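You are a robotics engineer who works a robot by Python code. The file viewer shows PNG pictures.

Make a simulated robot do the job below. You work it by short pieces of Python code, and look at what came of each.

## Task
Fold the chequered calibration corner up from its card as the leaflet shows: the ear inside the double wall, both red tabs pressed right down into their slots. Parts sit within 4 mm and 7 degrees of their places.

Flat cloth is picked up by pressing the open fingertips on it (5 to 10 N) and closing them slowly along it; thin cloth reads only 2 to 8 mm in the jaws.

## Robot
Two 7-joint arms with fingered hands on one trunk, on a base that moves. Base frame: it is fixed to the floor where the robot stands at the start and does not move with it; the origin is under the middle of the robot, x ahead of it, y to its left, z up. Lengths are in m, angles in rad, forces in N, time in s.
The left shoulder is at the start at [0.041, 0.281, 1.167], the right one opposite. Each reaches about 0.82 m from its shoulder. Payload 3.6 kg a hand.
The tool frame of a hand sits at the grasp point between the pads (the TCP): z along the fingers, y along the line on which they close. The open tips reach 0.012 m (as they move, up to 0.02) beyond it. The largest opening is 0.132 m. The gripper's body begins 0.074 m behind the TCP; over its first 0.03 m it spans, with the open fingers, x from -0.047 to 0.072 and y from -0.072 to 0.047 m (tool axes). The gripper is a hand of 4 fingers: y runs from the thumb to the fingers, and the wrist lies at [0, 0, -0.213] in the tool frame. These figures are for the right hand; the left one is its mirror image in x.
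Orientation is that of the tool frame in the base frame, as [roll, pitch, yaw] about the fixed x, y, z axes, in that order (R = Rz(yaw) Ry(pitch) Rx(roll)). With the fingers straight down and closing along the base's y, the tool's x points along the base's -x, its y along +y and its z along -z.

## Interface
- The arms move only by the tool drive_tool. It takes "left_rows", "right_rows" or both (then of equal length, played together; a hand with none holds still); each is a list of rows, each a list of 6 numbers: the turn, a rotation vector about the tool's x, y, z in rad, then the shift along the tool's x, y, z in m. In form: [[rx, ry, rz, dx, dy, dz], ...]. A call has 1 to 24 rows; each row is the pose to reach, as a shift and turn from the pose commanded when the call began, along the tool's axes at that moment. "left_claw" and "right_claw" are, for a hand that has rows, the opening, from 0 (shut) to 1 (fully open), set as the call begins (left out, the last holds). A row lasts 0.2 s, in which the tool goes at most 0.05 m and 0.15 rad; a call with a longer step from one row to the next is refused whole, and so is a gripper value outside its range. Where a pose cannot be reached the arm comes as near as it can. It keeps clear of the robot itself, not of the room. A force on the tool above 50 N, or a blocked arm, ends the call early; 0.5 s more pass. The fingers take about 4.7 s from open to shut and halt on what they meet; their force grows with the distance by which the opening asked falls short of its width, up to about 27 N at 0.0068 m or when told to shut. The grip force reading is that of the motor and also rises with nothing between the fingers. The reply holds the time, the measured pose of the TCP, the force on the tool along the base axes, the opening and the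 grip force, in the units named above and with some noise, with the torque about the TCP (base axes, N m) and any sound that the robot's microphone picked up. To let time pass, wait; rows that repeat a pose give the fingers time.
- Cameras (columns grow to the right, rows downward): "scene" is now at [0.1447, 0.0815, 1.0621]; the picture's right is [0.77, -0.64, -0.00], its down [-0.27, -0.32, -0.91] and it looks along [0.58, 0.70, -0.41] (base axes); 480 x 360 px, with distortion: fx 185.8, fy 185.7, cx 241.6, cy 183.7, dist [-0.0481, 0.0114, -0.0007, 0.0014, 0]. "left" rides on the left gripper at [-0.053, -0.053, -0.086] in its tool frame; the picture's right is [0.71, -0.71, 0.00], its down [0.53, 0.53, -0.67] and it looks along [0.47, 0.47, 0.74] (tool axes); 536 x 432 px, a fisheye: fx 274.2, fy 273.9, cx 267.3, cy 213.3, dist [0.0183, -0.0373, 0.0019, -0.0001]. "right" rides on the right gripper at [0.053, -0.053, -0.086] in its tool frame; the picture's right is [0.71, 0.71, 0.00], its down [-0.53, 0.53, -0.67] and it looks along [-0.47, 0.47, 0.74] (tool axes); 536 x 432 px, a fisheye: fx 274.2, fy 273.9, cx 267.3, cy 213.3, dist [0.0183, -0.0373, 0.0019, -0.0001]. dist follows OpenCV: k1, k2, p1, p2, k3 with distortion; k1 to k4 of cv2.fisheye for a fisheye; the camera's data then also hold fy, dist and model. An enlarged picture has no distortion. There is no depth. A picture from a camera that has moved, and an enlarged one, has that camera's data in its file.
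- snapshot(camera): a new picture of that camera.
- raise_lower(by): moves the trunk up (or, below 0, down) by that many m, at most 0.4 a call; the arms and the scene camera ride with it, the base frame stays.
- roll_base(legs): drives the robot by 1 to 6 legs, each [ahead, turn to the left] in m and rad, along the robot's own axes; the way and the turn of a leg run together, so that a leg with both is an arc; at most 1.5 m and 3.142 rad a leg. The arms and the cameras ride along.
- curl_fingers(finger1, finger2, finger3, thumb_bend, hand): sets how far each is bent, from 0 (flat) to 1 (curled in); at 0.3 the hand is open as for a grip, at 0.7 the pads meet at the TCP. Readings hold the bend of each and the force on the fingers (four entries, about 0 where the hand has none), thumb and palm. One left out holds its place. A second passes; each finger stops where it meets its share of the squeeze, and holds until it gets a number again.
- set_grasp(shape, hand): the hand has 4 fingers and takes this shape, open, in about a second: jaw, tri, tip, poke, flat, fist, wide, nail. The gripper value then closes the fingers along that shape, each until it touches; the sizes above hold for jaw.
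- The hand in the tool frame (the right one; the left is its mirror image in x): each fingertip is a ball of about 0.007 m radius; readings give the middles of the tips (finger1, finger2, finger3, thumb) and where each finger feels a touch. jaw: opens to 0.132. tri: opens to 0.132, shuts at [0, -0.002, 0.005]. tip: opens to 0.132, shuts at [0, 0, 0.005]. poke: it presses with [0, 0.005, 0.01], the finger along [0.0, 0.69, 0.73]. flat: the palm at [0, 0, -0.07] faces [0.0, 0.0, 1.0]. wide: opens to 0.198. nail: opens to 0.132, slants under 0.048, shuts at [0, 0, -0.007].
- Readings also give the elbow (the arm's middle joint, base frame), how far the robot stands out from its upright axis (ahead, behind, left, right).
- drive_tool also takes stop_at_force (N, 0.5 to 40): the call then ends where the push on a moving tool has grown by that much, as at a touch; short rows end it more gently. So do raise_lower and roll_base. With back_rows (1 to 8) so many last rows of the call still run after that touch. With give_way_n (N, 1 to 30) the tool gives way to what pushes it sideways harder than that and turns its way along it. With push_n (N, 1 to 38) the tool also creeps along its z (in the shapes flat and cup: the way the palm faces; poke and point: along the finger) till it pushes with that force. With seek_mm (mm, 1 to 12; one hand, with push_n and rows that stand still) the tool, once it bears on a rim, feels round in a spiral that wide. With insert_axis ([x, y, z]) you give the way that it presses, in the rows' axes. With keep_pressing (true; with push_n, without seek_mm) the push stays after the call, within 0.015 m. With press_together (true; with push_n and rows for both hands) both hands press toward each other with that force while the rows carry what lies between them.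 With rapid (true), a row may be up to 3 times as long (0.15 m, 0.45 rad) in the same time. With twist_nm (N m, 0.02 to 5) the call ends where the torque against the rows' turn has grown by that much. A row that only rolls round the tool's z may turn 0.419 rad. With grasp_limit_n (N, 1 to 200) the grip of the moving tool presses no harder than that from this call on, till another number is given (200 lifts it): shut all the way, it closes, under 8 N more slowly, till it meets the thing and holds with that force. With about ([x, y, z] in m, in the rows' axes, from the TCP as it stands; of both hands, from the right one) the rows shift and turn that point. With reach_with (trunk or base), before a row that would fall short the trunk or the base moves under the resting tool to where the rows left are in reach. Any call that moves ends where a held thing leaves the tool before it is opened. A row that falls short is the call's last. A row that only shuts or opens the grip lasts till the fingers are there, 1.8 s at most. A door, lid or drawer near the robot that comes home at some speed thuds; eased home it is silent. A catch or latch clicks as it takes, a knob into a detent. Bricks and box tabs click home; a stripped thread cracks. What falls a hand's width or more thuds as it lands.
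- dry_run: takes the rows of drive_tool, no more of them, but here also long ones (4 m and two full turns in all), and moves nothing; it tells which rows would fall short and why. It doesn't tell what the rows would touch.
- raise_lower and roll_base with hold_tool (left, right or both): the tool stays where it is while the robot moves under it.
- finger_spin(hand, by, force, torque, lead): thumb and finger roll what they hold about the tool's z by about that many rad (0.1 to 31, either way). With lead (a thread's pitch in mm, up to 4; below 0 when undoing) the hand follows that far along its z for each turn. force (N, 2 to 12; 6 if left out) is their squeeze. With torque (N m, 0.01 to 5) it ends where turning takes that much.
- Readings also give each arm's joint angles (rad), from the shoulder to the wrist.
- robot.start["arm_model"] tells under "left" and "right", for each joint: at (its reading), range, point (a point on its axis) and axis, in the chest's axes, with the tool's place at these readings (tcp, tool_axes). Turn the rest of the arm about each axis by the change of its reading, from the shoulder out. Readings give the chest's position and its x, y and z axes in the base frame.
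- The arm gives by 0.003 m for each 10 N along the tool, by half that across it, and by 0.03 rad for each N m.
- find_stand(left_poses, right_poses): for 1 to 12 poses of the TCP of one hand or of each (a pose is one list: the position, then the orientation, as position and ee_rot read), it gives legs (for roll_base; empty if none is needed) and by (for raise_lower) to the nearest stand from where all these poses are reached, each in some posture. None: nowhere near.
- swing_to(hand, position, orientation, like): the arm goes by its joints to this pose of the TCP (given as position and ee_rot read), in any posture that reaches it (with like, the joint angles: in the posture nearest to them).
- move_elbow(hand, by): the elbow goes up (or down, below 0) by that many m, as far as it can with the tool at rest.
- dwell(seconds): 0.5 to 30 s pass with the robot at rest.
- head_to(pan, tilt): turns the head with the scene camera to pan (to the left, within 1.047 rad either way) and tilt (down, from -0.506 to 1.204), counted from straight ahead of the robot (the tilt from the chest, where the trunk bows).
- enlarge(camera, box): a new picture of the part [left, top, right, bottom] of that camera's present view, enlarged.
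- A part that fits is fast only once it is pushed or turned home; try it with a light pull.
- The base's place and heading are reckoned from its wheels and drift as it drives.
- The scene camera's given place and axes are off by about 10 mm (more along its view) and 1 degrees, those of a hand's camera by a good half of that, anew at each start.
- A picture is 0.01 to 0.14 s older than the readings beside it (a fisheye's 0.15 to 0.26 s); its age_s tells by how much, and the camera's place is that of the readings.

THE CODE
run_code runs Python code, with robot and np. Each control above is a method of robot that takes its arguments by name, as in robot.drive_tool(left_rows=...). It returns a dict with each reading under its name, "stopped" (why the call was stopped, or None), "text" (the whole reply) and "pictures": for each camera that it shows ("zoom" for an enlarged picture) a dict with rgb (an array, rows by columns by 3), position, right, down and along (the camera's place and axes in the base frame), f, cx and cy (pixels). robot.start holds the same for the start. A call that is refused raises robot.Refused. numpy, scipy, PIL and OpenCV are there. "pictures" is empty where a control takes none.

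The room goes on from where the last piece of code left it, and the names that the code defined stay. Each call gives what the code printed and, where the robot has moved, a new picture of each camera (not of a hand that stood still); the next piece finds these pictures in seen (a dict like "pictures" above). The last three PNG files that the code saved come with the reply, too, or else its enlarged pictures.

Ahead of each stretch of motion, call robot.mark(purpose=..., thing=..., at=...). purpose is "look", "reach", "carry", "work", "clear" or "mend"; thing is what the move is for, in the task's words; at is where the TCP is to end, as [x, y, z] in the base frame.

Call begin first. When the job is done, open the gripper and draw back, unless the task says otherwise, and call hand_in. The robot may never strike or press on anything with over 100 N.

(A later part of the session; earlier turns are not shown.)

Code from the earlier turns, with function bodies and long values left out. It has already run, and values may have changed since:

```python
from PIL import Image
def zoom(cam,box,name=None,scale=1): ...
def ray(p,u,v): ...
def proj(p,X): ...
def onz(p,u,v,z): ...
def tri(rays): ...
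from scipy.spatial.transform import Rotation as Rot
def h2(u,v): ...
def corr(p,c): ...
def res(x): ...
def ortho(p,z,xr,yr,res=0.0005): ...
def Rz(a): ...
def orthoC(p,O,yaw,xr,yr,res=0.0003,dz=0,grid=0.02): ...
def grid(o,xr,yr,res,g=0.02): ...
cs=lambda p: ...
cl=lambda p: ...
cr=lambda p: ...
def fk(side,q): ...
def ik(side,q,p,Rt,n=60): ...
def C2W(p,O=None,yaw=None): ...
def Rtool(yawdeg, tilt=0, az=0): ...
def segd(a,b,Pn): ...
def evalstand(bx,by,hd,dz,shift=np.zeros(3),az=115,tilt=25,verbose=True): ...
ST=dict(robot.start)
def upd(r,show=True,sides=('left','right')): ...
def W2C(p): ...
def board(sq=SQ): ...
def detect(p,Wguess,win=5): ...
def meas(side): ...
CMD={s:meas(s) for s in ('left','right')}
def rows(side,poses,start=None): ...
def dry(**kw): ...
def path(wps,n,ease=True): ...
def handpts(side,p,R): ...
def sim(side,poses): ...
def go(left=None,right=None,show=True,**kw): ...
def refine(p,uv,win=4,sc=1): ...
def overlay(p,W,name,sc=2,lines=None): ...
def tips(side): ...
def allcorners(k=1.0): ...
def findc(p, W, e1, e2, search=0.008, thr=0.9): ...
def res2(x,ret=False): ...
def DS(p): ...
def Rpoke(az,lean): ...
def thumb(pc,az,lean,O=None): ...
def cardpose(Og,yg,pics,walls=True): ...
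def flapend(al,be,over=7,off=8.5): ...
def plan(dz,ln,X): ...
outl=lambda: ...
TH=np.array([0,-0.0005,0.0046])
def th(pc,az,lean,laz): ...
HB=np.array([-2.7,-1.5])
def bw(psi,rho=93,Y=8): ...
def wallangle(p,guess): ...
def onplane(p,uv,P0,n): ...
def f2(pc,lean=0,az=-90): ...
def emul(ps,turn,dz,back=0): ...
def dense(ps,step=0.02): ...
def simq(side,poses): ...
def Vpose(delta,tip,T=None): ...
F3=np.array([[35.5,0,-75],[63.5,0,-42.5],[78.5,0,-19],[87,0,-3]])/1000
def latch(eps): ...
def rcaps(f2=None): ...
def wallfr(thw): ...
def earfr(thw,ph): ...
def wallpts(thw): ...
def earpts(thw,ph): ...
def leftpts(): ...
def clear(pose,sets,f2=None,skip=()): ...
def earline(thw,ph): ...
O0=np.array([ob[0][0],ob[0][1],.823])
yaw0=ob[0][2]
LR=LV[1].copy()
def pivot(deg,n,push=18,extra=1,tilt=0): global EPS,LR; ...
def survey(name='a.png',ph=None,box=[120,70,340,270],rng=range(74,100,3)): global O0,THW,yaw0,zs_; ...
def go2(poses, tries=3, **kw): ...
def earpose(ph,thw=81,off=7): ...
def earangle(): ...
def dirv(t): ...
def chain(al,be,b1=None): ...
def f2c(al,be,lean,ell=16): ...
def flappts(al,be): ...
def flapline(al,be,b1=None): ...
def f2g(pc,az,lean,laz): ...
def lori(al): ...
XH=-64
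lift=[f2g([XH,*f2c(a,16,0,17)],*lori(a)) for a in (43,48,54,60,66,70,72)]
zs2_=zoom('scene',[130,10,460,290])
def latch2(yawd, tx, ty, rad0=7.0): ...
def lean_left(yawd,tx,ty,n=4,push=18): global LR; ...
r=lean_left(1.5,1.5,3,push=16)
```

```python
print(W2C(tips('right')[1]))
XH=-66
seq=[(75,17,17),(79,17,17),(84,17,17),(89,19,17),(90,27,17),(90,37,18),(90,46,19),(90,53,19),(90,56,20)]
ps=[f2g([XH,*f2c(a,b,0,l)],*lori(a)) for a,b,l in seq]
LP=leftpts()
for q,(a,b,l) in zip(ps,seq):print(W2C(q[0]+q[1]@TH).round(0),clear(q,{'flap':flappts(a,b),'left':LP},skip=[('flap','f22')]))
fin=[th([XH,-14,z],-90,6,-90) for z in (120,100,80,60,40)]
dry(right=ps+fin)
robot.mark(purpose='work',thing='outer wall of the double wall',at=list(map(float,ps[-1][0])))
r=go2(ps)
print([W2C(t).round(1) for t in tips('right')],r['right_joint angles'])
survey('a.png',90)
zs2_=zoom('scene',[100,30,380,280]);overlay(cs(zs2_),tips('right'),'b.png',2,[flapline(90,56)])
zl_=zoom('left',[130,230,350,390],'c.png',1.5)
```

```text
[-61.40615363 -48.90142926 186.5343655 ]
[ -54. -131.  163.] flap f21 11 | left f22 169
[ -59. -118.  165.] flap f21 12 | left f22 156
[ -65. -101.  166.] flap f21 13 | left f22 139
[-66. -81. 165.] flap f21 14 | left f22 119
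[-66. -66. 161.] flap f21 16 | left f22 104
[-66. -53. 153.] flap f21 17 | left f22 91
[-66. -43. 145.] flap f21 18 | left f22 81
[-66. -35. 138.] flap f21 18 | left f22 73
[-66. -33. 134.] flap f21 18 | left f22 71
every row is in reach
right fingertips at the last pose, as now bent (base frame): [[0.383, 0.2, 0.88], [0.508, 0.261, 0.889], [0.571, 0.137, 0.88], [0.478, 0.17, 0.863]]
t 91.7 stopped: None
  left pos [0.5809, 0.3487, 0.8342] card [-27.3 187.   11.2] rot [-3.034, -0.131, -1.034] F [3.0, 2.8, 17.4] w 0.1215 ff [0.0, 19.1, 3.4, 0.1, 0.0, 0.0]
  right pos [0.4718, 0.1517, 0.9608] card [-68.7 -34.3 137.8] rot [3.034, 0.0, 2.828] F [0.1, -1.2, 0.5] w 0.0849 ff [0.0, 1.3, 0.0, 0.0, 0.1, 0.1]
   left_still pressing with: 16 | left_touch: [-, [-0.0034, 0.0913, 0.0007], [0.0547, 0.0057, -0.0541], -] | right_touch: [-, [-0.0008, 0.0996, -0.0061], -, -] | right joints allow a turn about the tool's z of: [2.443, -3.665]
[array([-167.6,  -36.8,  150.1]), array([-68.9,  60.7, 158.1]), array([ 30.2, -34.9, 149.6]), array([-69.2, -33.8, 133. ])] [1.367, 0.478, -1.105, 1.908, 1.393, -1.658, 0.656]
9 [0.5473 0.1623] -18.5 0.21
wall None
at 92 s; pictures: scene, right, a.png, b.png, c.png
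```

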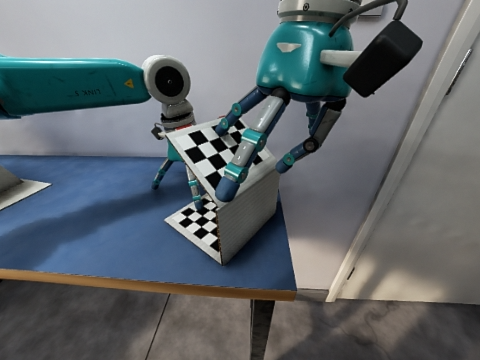

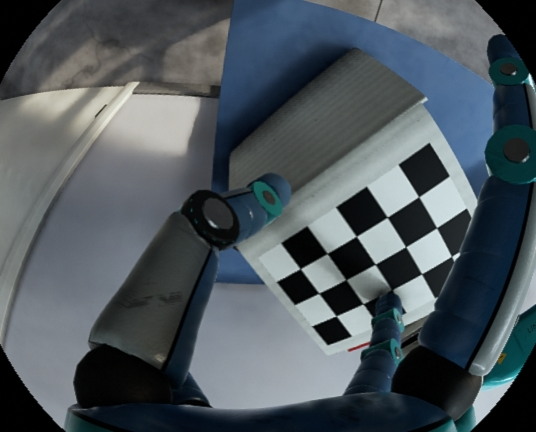

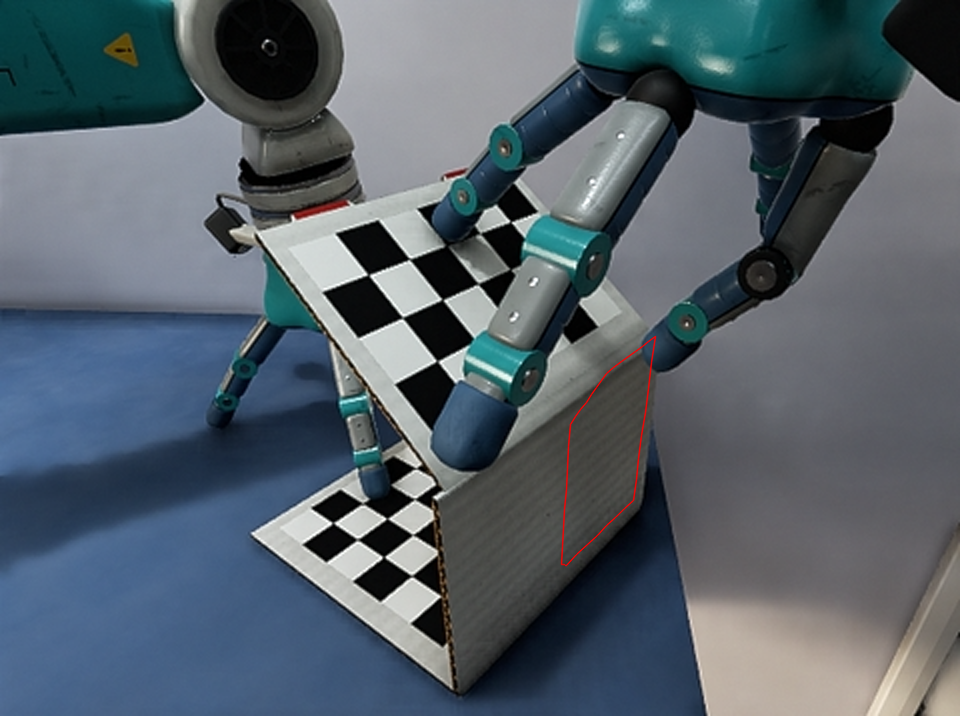

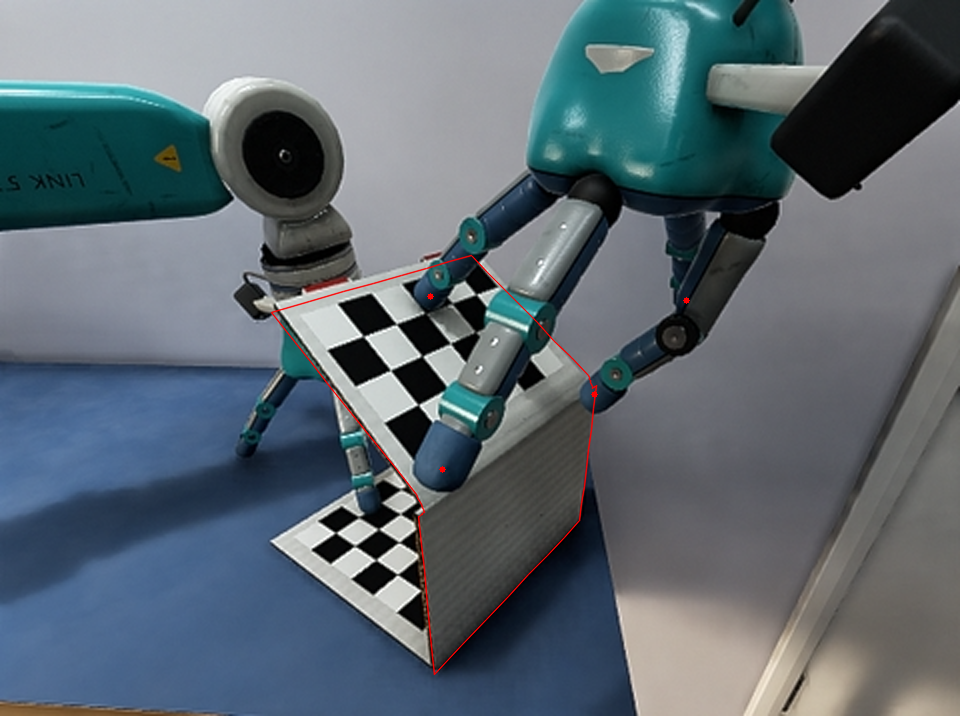

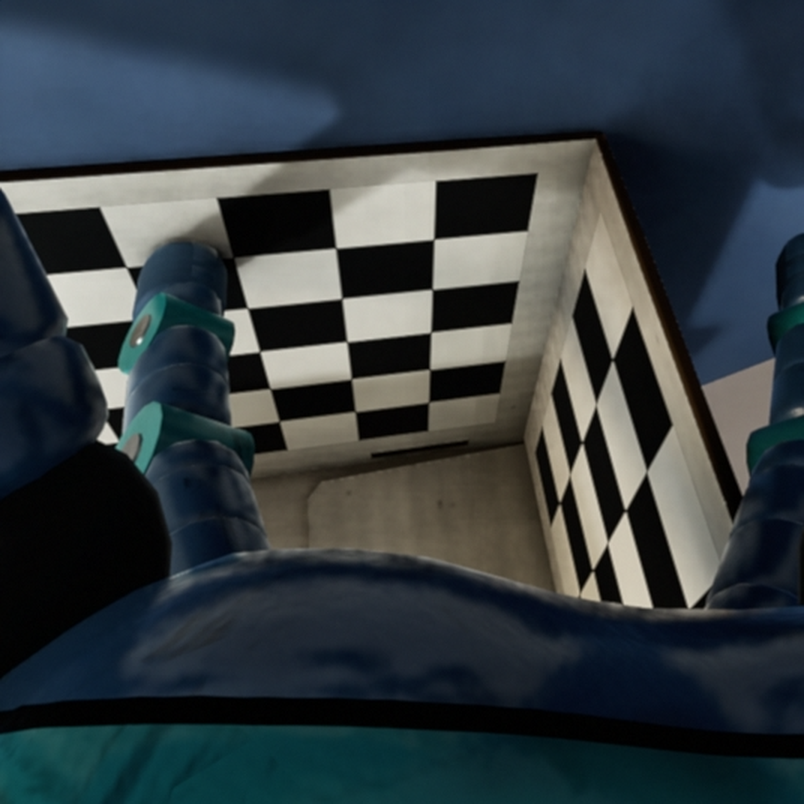

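```python
XH=-69
ps=[th([XH,y,z],-90,6,-90) for y,z in ((-30,131),(-24,123),(-19,113),(-16,102),(-13.5,91),(-12,80),(-11.5,70),(-11.5,60),(-11.5,52),(-11.5,46),(-11.5,43))]
robot.mark(purpose='work',thing='inner wall of the double wall',at=list(map(float,ps[-1][0])))
r=go2(ps)
print([W2C(t).round(1) for t in tips('right')],r['right_joint angles'])
def flapview(al,be,b1=None,name='b.png'):
    global zs2_
    zs2_=zoom('scene',[150,130,330,280]);overlay(cs(zs2_),tips('right'),name,2,[flapline(al,be,b1)])
zs_=zoom('scene',[120,70,340,270]);ob=cardpose(O0,yaw0,[cs(zs_)],False)
flapview(90,119)
zl_=zoom('left',[130,230,350,390],'c.png',1.5)
```

```text
t 94.4 stopped: None
  left pos [0.5809, 0.3486, 0.8342] card [-27.2 187.3  11.2] rot [-3.034, -0.131, -1.034] F [2.1, 2.7, 17.5] w 0.1215 ff [0.0, 19.1, 3.1, 0.1, 0.1, 0.0]
  right pos [0.4742, 0.1739, 0.8709] card [-73.  -12.2  47.9] rot [3.033, -0.001, 2.819] F [0.1, -0.2, 1.9] w 0.0849 ff [0.1, 1.1, 0.0, 0.0, 0.0, 0.0]
   left_still pressing with: 16 | left_touch: [-, [-0.0029, 0.0913, 0.0006], [0.0555, 0.0066, -0.0538], -] | right_touch: [-, [0.0002, 0.0947, -0.0067], -, -] | right joints allow a turn about the tool's z of: [2.618, -3.665]
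[array([-171.9,  -14. ,   60.3]), array([-72.9,  84.5,  70.4]), array([ 25.9, -13.5,  59.6]), array([-73.5, -11.7,  43.1])] [1.248, 0.384, -1.246, 1.775, 1.206, -1.522, 0.609]
8 [0.5469 0.1621] -18.62 0.19
at 95 s; pictures: scene, right, b.png, c.png
```

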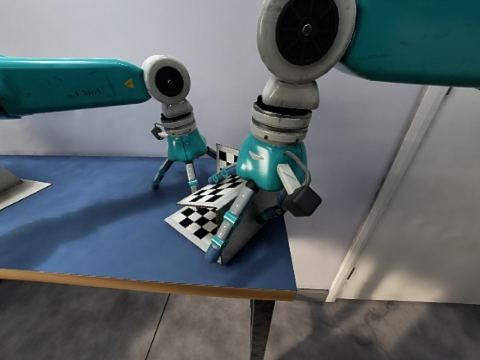

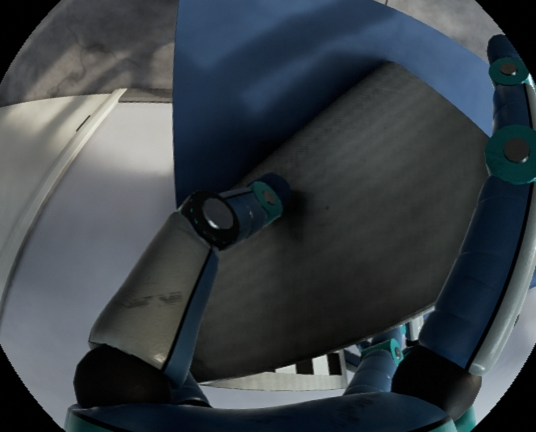

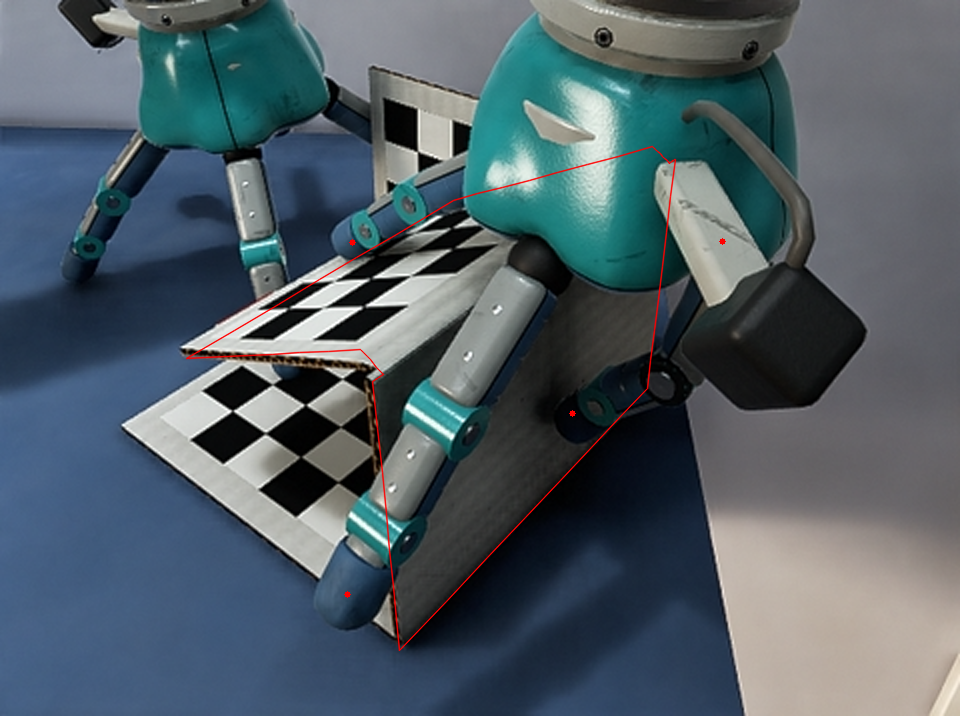

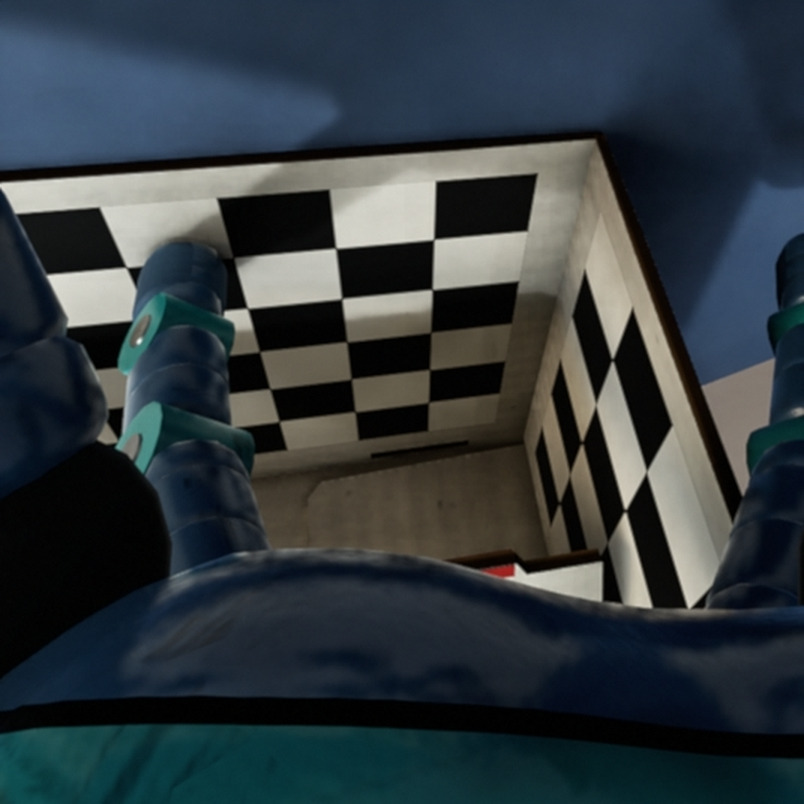

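```python
O0=np.array([.5471,.1622,.823]);yaw0=np.radians(-18.55)
robot.mark(purpose='work',thing='inner wall of the double wall',at=list(map(float,CMD['right'][0])))
r=upd(robot.curl_fingers(finger2=0.48,hand='right'),sides=('right',));print(r['right_bend'])
need=(0.48-r['right_bend'][1])/0.11
if need>0.3:
    r=upd(robot.dwell(seconds=float(max(0.5,round(need,1)))))
print(r['right_bend'],[W2C(t).round(1) for t in tips('right')])
flapview(90,164)
zl_=zoom('left',[130,230,350,390],'c.png',2)
```

```text
t 95.7 stopped: None
  right pos [0.4746, 0.1743, 0.8712] card [-72.6 -11.6  48.2] rot [3.032, -0.002, 2.82] F [0.4, 1.3, 1.5] w 0.0849 ff [0.1, 1.6, 0.0, 0.1, 0.0, 0.0]
   left_mean force: [2.67, 2.11, 17.75] | left_still pressing with: 16 | left_touch: [-, [-0.0033, 0.0909, 0.0013], [0.0553, 0.0058, -0.0537], -] | right_mean force: [0.47, 1.27, 1.03] | right_touch: [-, [-0.0001, 0.0896, -0.002], -, -]
[0.0, 0.08, 0.0, 0.7]
t 99.3 stopped: None
  left pos [0.5809, 0.3486, 0.8342] card [-27.3 187.5  11.2] rot [-3.034, -0.131, -1.034] F [2.6, 2.4, 17.6] w 0.1215 ff [0.0, 19.2, 2.9, 0.0, 0.0, 0.0]
  right pos [0.4745, 0.1741, 0.8711] card [-72.6 -11.8  48.1] rot [3.032, -0.002, 2.82] F [0.2, 1.3, 0.8] w 0.0849 ff [0.1, 1.3, 0.1, 0.0, 0.0, 0.0]
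   left_mean force: [2.52, 2.13, 17.88] | left_still pressing with: 16 | left_touch: [-, [-0.0033, 0.0912, 0.0008], [0.0547, 0.0065, -0.0535], -] | right_mean force: [0.47, 1.33, 0.7] | right_touch: [-, [0.0001, 0.09, -0.0025], -, -]
[0.0, 0.08, 0.0, 0.7] [array([-171.5,  -13.8,   60.6]), array([-73.4,  80.4,  65.1]), array([ 26.3, -12.9,  59.7]), array([-73.1, -11.3,  43.3])]
at 99 s; pictures: scene, b.png, c.png
```

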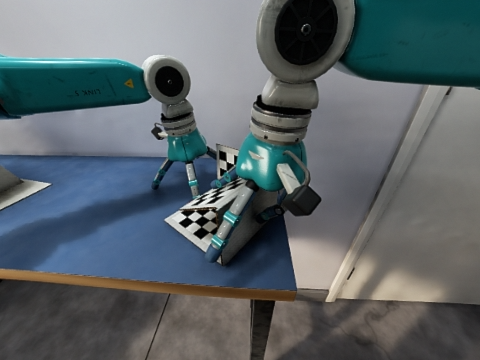

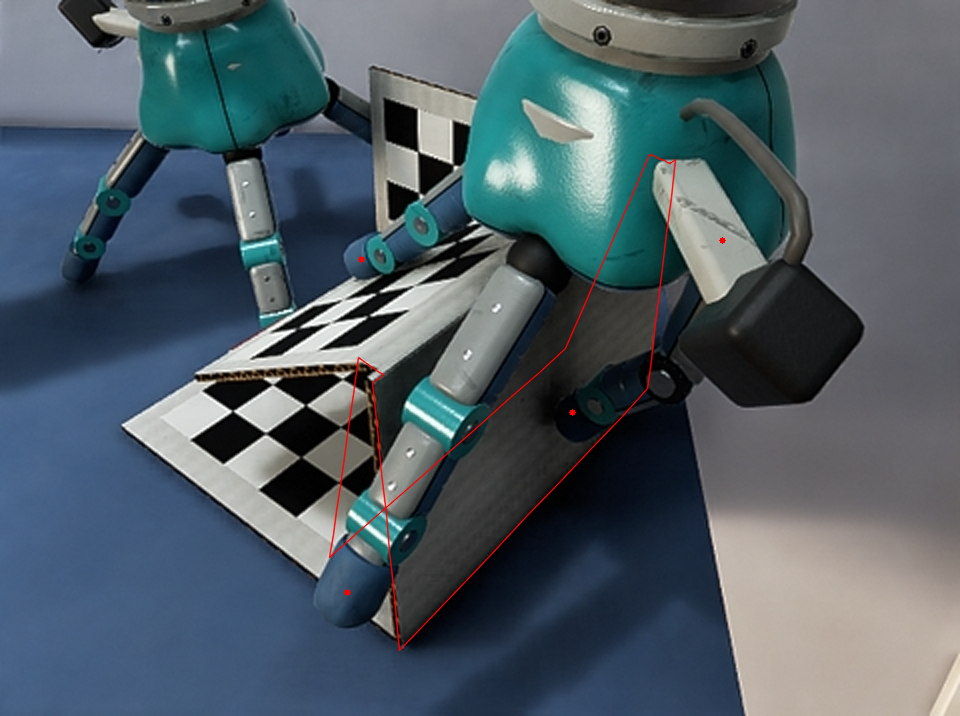

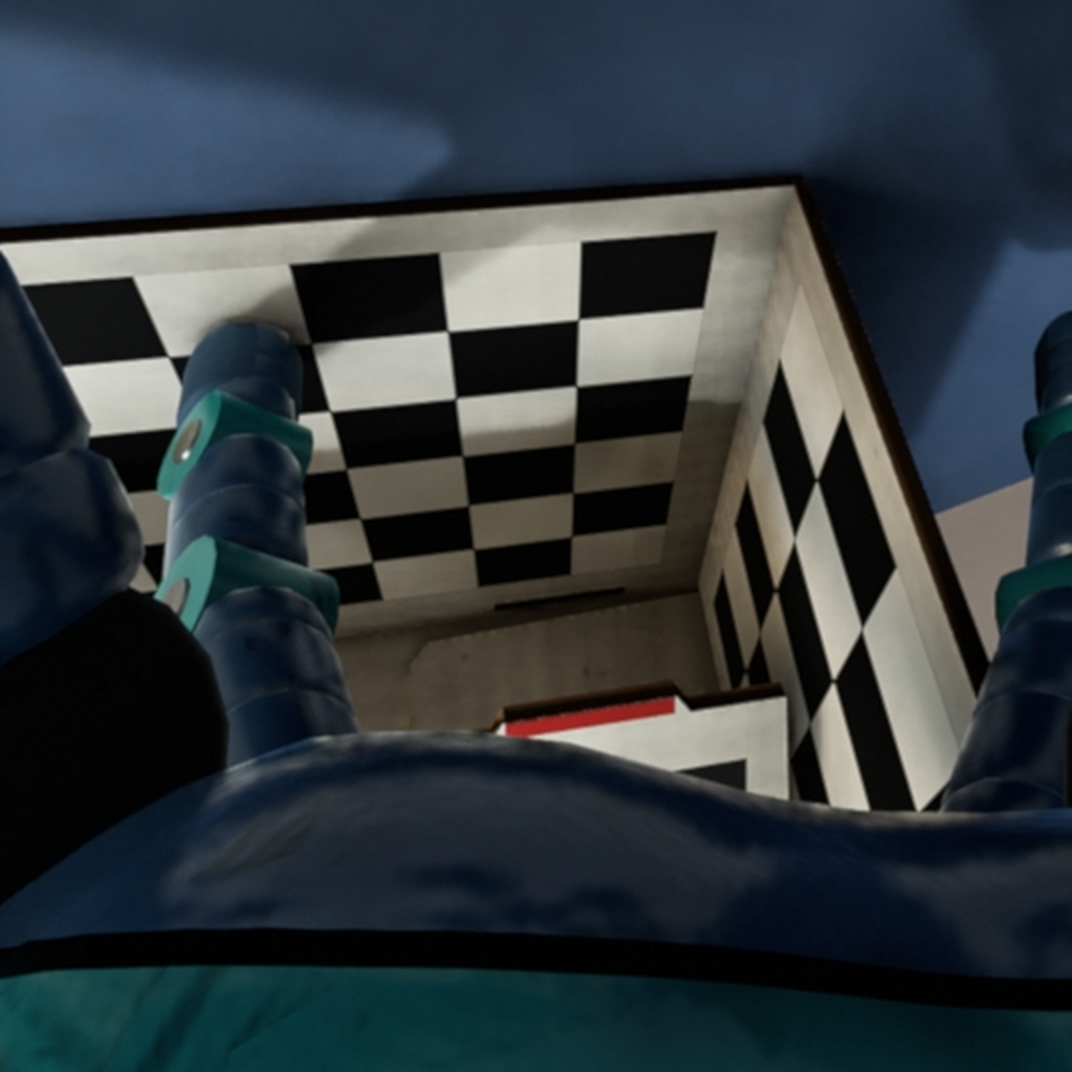

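```python
def curlstep(v):
    r=upd(robot.curl_fingers(finger2=v,hand='right'),False)
    snd=[l for l in r['text'].split('\n') if 'sound' in l or 'click' in l or 'heard' in l]
    print(r['t'],r['stopped'],r['right_bend'],W2C(tips('right')[1]).round(1),W2C(tips('right')[3]).round(1),r['right_finger forces'],r.get('right_mean force'),r['left_finger forces'][1:3],snd);return r
last=ST['right_bend'][1]
for k in range(6):
    r=curlstep(0.5)
    b=r['right_bend'][1]
    if b-last<0.01 or b>0.45 or max(r['right_finger forces'])>6:break
    last=b
flapview(90,150)
zl_=zoom('left',[130,230,350,390],'c.png',2)
```

```text
100.2 None [0.0, 0.09, 0.0, 0.7] [-72.8  79.4  63.9] [-73.1 -11.3  43.3] [0.0, 1.1, 0.1, 0.0, 0.0, 0.0] [0.54, 1.2, 1.01] [19.1, 2.9] []
at 100 s; pictures: scene, b.png, c.png
```

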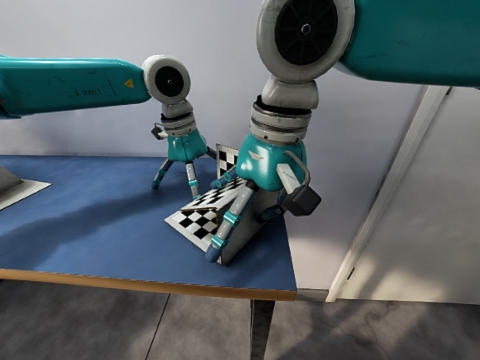

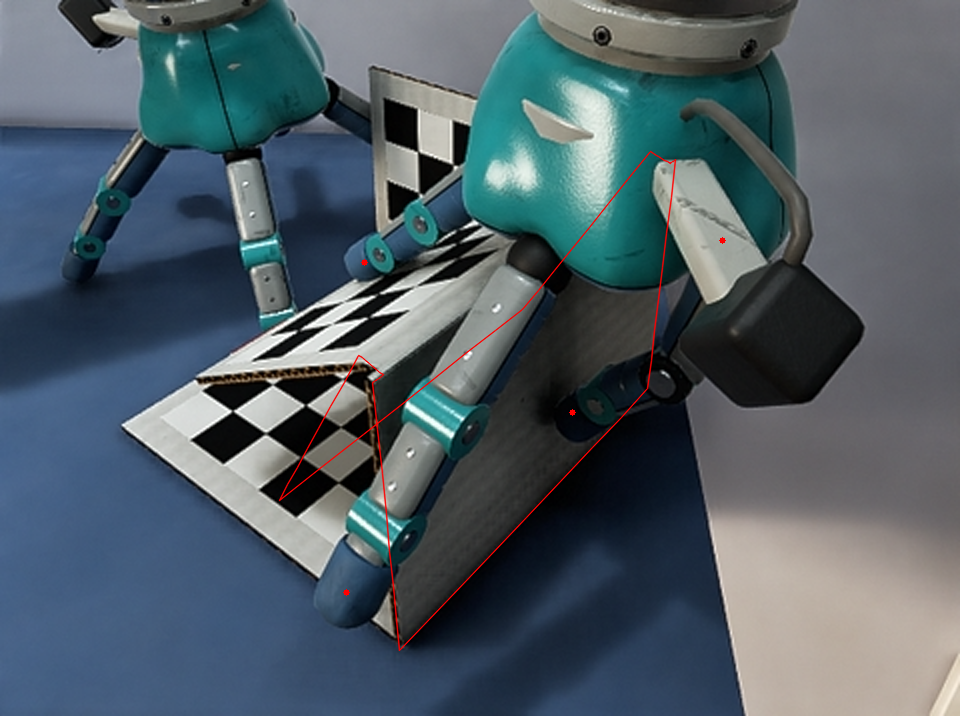

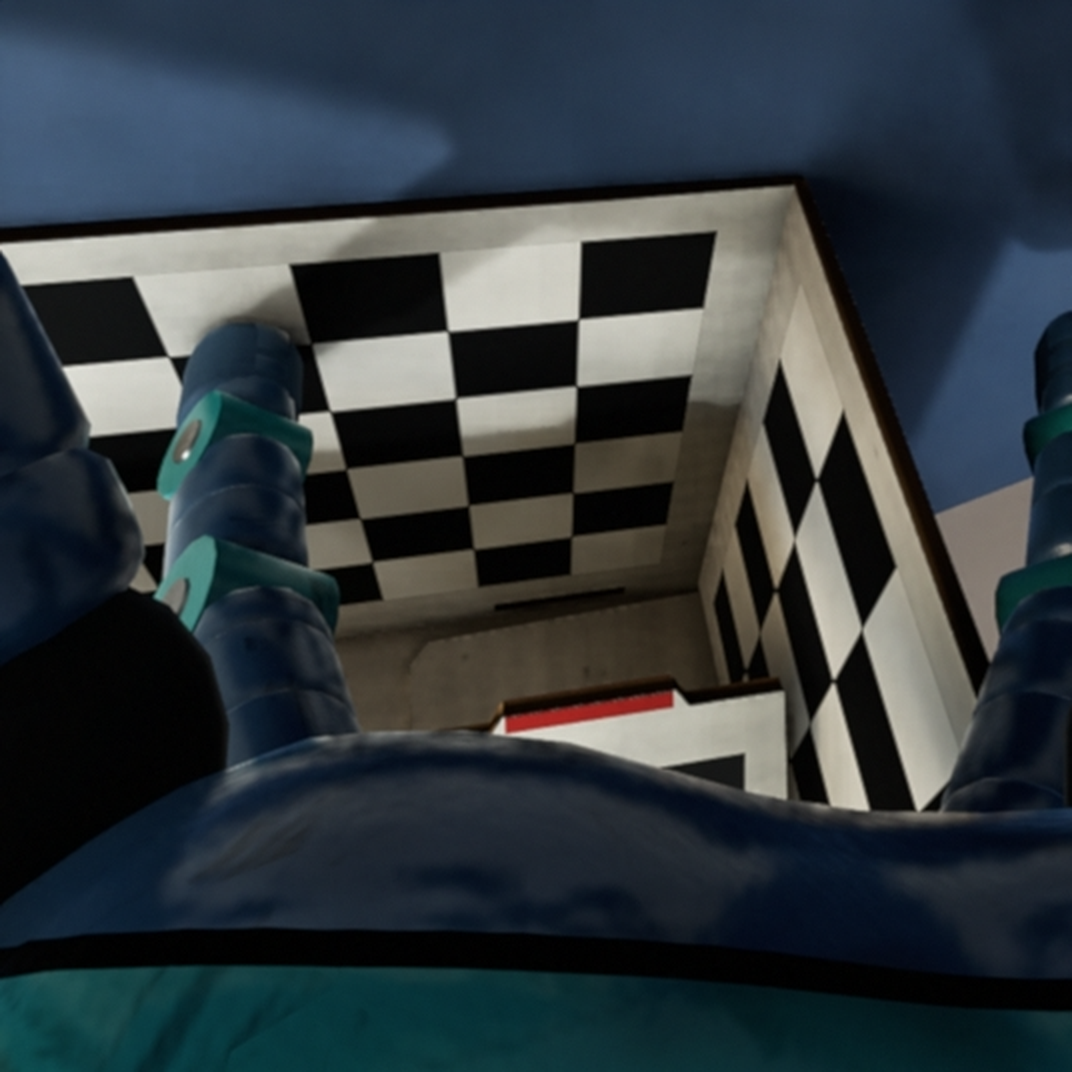

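```python
def curl2(**kw):
    r=upd(robot.curl_fingers(hand='right',**kw),False)
    snd=[l for l in r['text'].split('\n') if l.split(':')[0] not in robot.start and 'left' not in l]
    print(r['t'],r['stopped'],r['right_bend'],W2C(tips('right')[1]).round(1),W2C(tips('right')[3]).round(1),r['right_finger forces'],r['right_finger_force'],r['left_finger forces'][1:3],snd);return r
r=curl2(finger2=0.5,thumb_bend=0.73)
flapview(90,130)
```

```text
101.1 None [0.0, 0.14, 0.0, 0.73] [-72.9  74.3  59.5] [-72.5 -13.5  45.1] [0.0, 1.6, 0.0, 0.1, 0.0, 0.0] 0.9 [19.2, 2.8] ['right_mean force: [0.48, 1.22, 0.75]', 'right_touch: [-, [0.0001, 0.0838, 0.0018], -, -]']
at 101 s; pictures: scene, b.png
```

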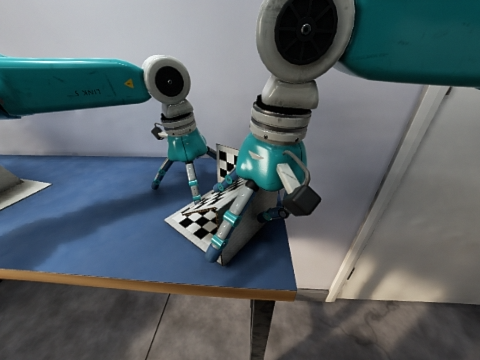

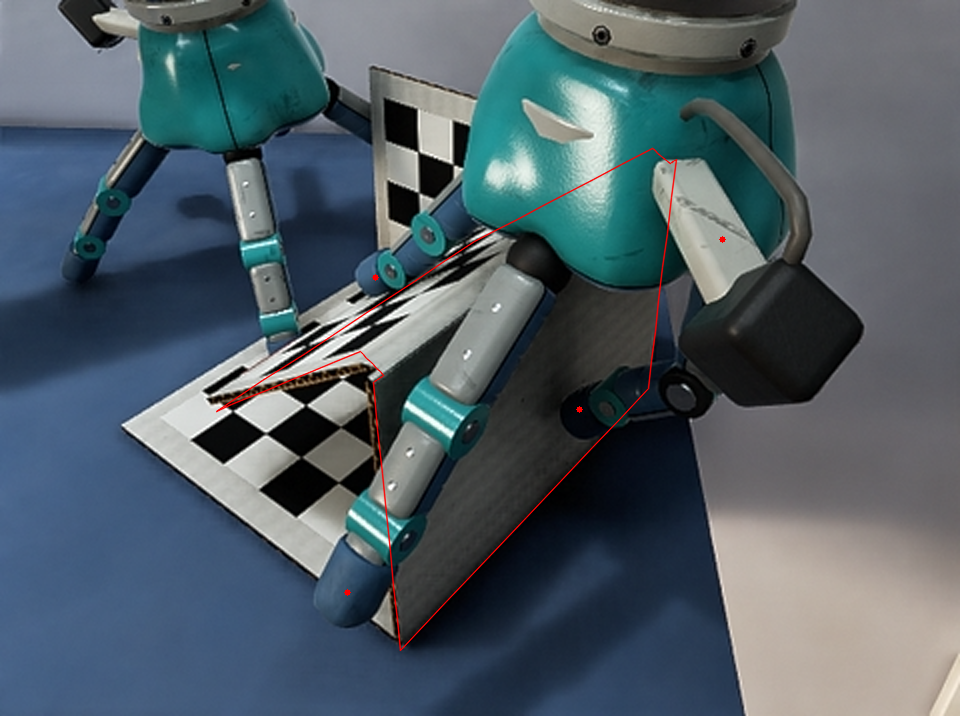

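```python
last=ST['right_bend'][1]
for k in range(5):
    r=curl2(finger2=0.5,thumb_bend=0.7)
    b=r['right_bend'][1]
    if b-last<0.015 or b>0.42 or max(r['right_finger forces'])>6:break
    last=b
flapview(90,145)
zl_=zoom('left',[130,230,350,390],'c.png',2)
```

```text
102.0 None [0.0, 0.15, 0.0, 0.7] [-72.9  74.2  59.5] [-72.6 -18.5  42.4] [0.0, 1.6, 0.0, 0.1, 0.0, 0.0] 0.8 [19.1, 2.8] ['right_mean force: [0.17, 1.31, 0.66]', 'right_touch: [-, [-0.0001, 0.0829, 0.0025], -, -]']
at 102 s; pictures: scene, b.png, c.png
```

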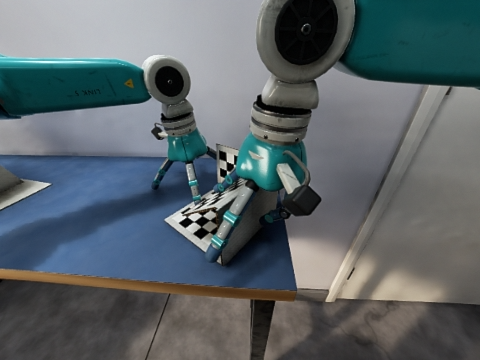

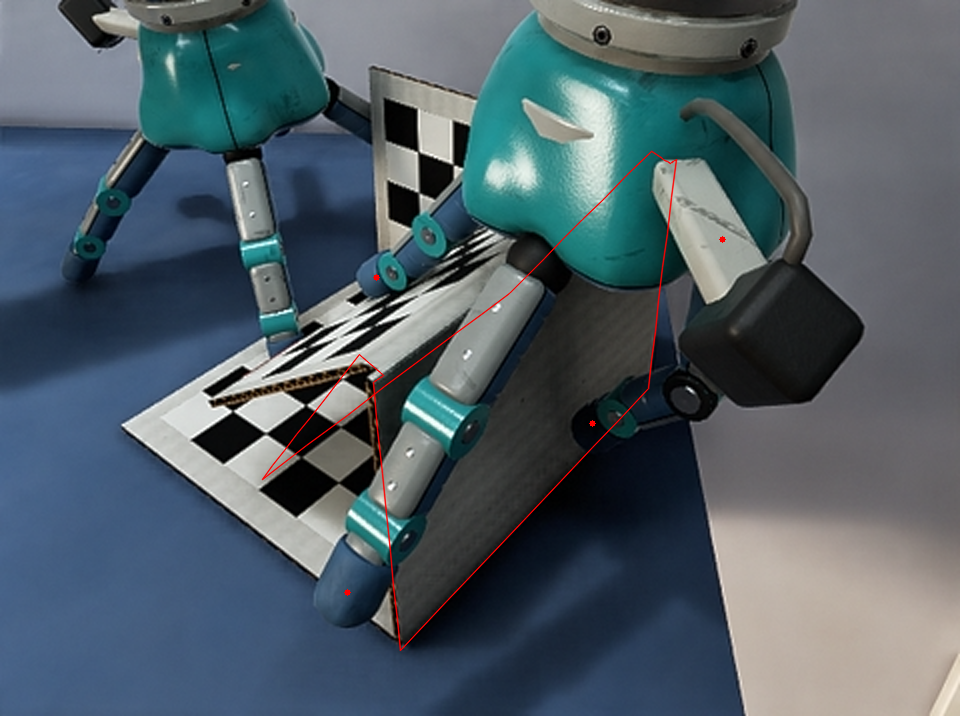

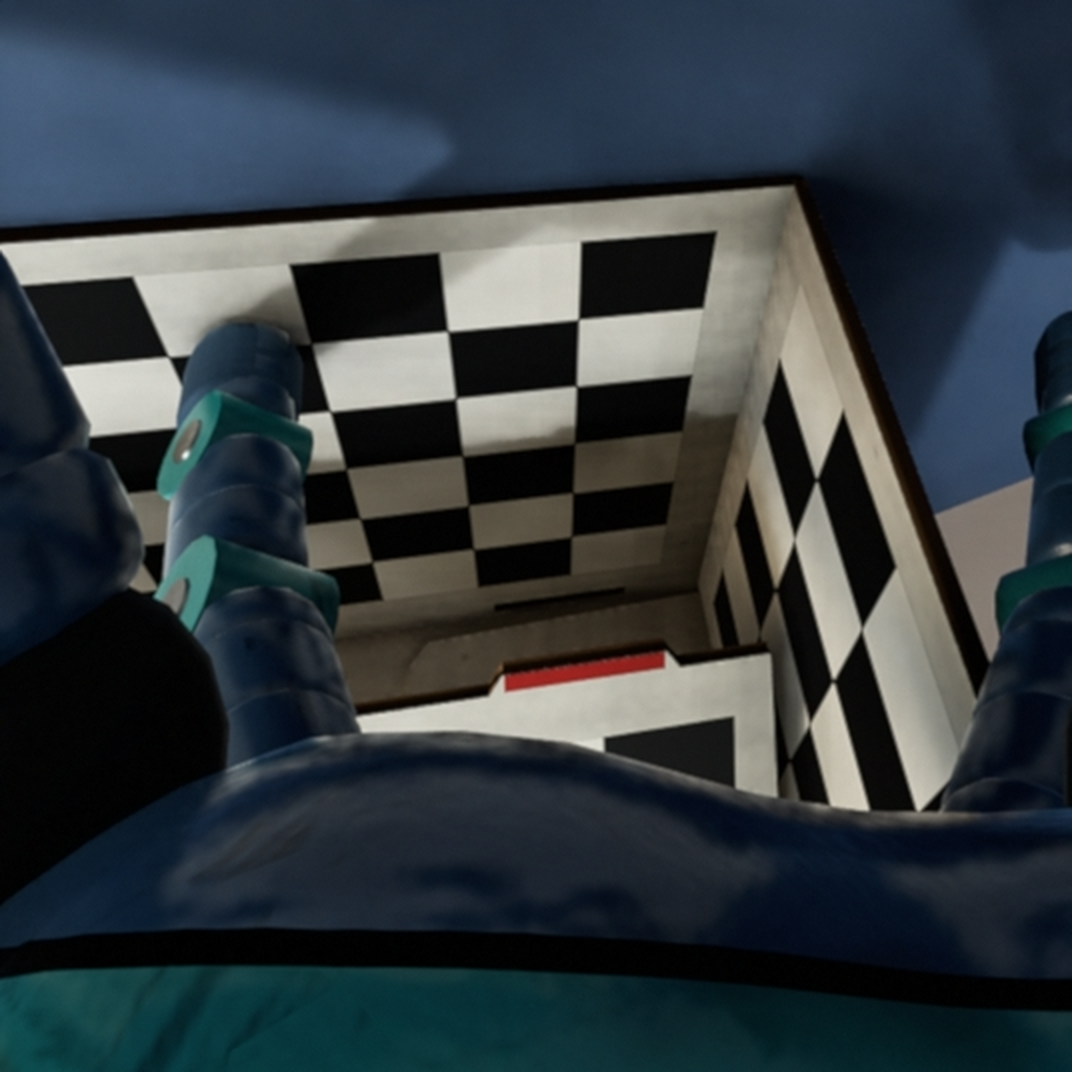

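```python
zq_=zoom('scene',[180,180,250,262]);overlay(cs(zq_),None,'a.png',2,[flapline(91.5,128,88)])
Image.fromarray(zq_['rgb']).resize((zq_['rgb'].shape[1]*2,zq_['rgb'].shape[0]*2),Image.LANCZOS).save('b.png')
zr_=zoom('right',[150,250,470,432],'c.png',2)
print(r['text'])
```

```text
t: 102.0
left_position: [0.5818, 0.3479, 0.834]
left_ee_rot: [-3.034, -0.131, -1.034]
left_force: [2.2, 1.3, 16.9]
left_mean force: [2.31, 1.96, 18.04]
left_still pressing with: 16
left_moment: [-0.94, 1.61, 0.22]
left_width: 0.1215
left_finger_force: 11.2
left_shape: fingers
left_bend: [0.05, 0.16, 0.19, 0.0]
left_finger forces: [0.0, 19.1, 2.8, 0.0, 0.0, 0.0]
left_fingertips: [[-0.0966, 0.0001, -0.0094], [-0.0003, 0.0868, -0.0022], [0.0849, -0.0004, -0.0013], [0.0002, -0.0963, -0.0115]]
left_touch: [-, [-0.0029, 0.0912, 0.0018], [0.0556, 0.0056, -0.0542], -]
left_joint angles: [1.066, 0.613, -1.051, 1.463, -2.011, 1.408, 1.258]
left_elbow: [0.3101, 0.5272, 1.0565]
right_position: [0.4746, 0.1742, 0.8712]
right_ee_rot: [3.032, 0.0, 2.819]
right_force: [1.0, 1.7, 0.3]
right_mean force: [0.17, 1.31, 0.66]
right_moment: [0.09, 0.0, -0.01]
right_width: 0.0852
right_finger_force: 0.8
right_shape: fingers
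right_bend: [0.0, 0.15, 0.0, 0.7]
right_finger forces: [0.0, 1.6, 0.0, 0.1, 0.0, 0.0]
right_fingertips: [[0.0989, -0.0004, -0.0124], [0.0002, 0.0866, -0.0018], [-0.0989, 0.0, -0.0119], [0.0001, -0.0074, 0.005]]
right_touch: [-, [-0.0001, 0.0829, 0.0025], -, -]
right_joint angles: [1.25, 0.384, -1.246, 1.773, 1.208, -1.524, 0.607]
right_elbow: [0.5186, -0.131, 1.0831]
trunk travel left (down, up): [-0.437, 0.239]
robot x, y, heading: [0.1171, 0.07, 0.266]
stands out: [0.628, 0.255, 0.46, 0.366]
chest position: [0.1164, 0.0722, 1.1605]
chest axes: [[0.9643, 0.2637, -0.0247], [-0.2638, 0.9646, 0.0], [0.0239, 0.0065, 0.9997]]
head pan, tilt: [0.082, 0.55]
at 102 s; pictures: a.png, b.png, c.png
```

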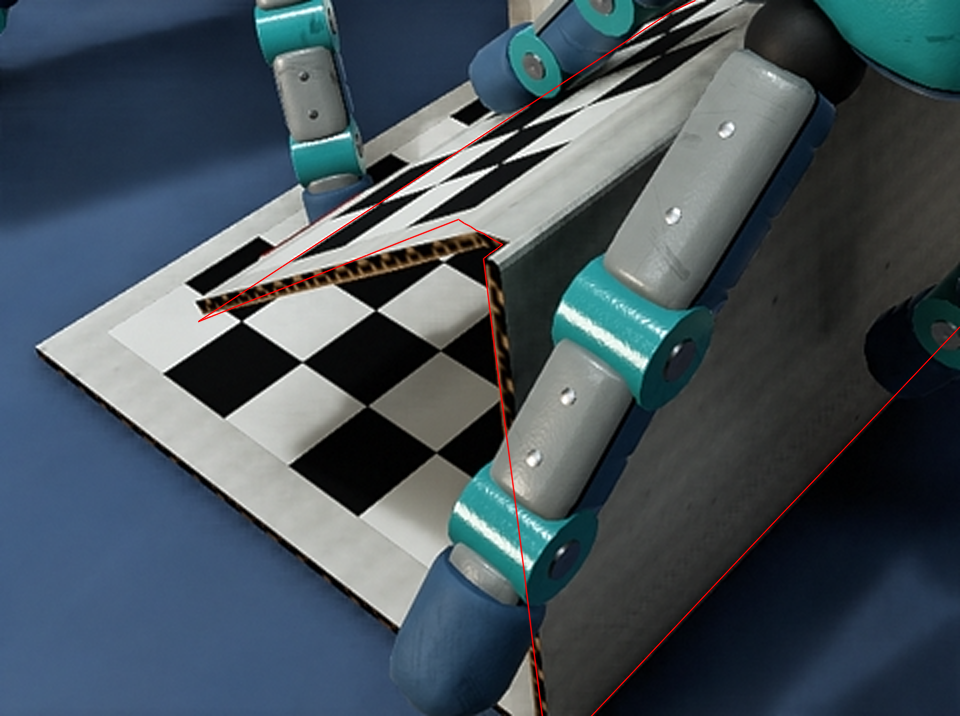

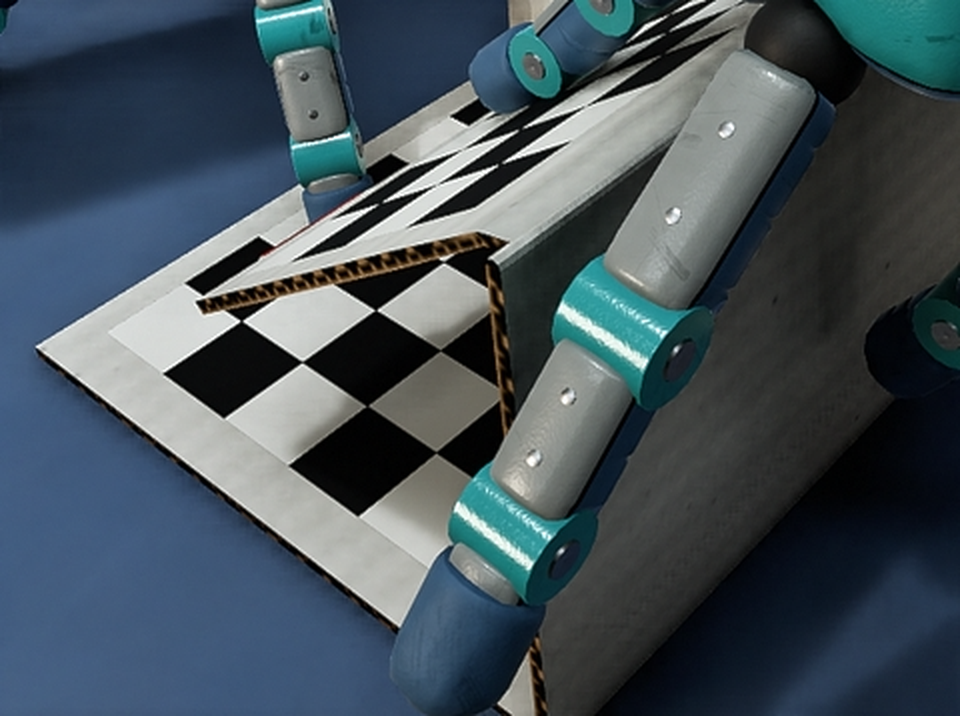

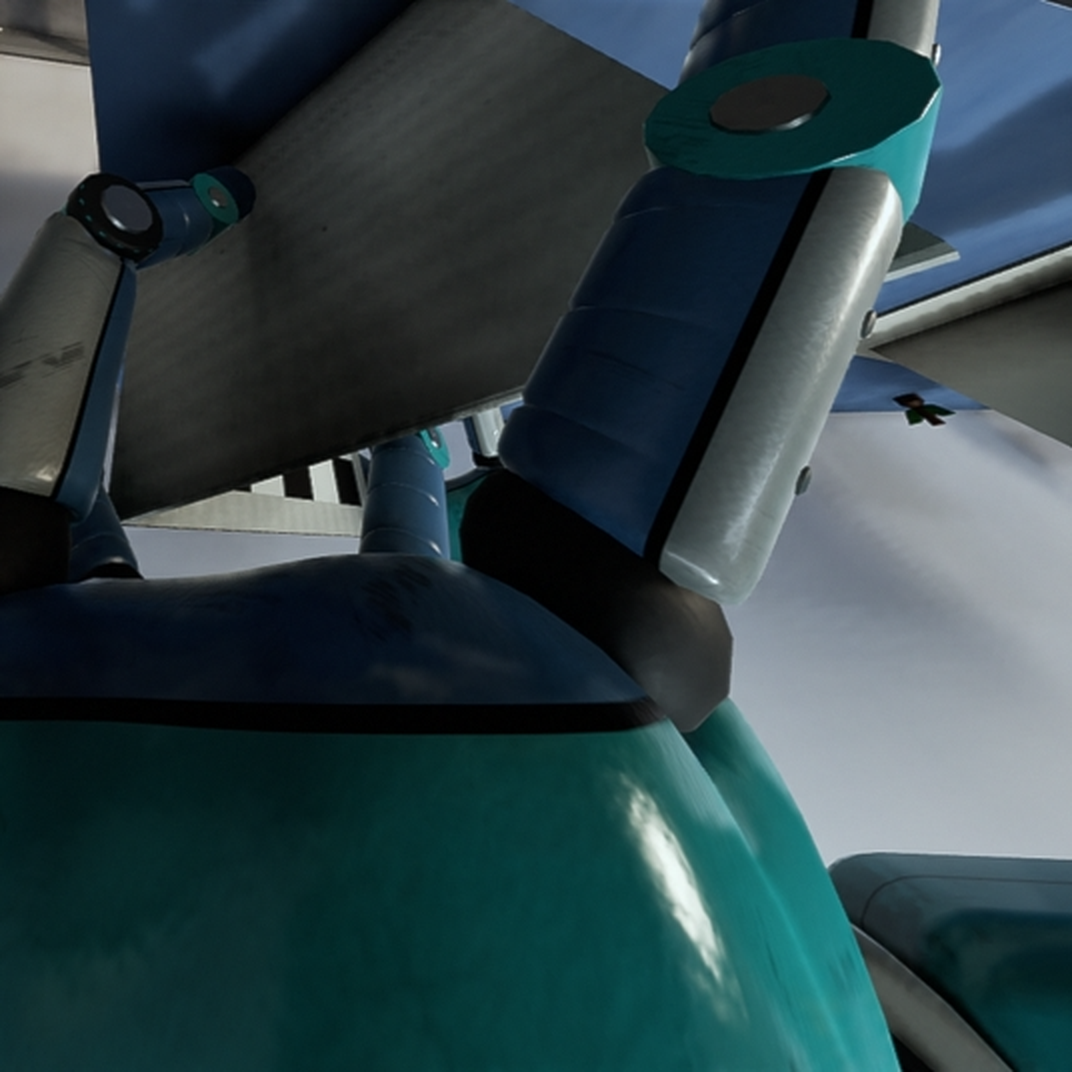

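```python
TH=np.array([0,-0.0074,0.005])
print(W2C(CMD['right'][0]+CMD['right'][1]@TH))
t=th([-69,-11,41],-90,13,-90)
robot.mark(purpose='work',thing='inner wall of the double wall',at=list(map(float,t[0])))
r=go2(path([CMD['right'],t],4))
print([W2C(t).round(1) for t in tips('right')])
flapview(91,122,90)
```

```text
[-68.86375784 -18.20664454  41.88094485]
t 103.1 stopped: None
  left pos [0.5816, 0.3478, 0.8341] card [-26.3 186.9  11.1] rot [-3.032, -0.13, -1.034] F [2.8, 3.4, 16.9] w 0.1215 ff [0.1, 18.9, 3.2, 0.0, 0.0, 0.0]
  right pos [0.4769, 0.1789, 0.8702] card [-71.9  -6.5  47.2] rot [2.917, -0.002, 2.818] F [-0.5, 0.1, 0.7] w 0.0852 ff [0.0, 0.8, 0.0, 0.0, 0.0, 0.1]
   left_still pressing with: 16 | left_touch: [-, [-0.0034, 0.0908, 0.0008], [0.0552, 0.0061, -0.0541], -] | right_touch: [-, [0.0002, 0.083, 0.0024], -, -] | right joints allow a turn about the tool's z of: [2.793, -3.84]
[array([-170.7,   -9.7,   59.4]), array([-72. ,  77.5,  68.2]), array([27.1, -9.1, 58.6]), array([-72. , -12.6,  40.7])]
at 103 s; pictures: scene, right, b.png
```

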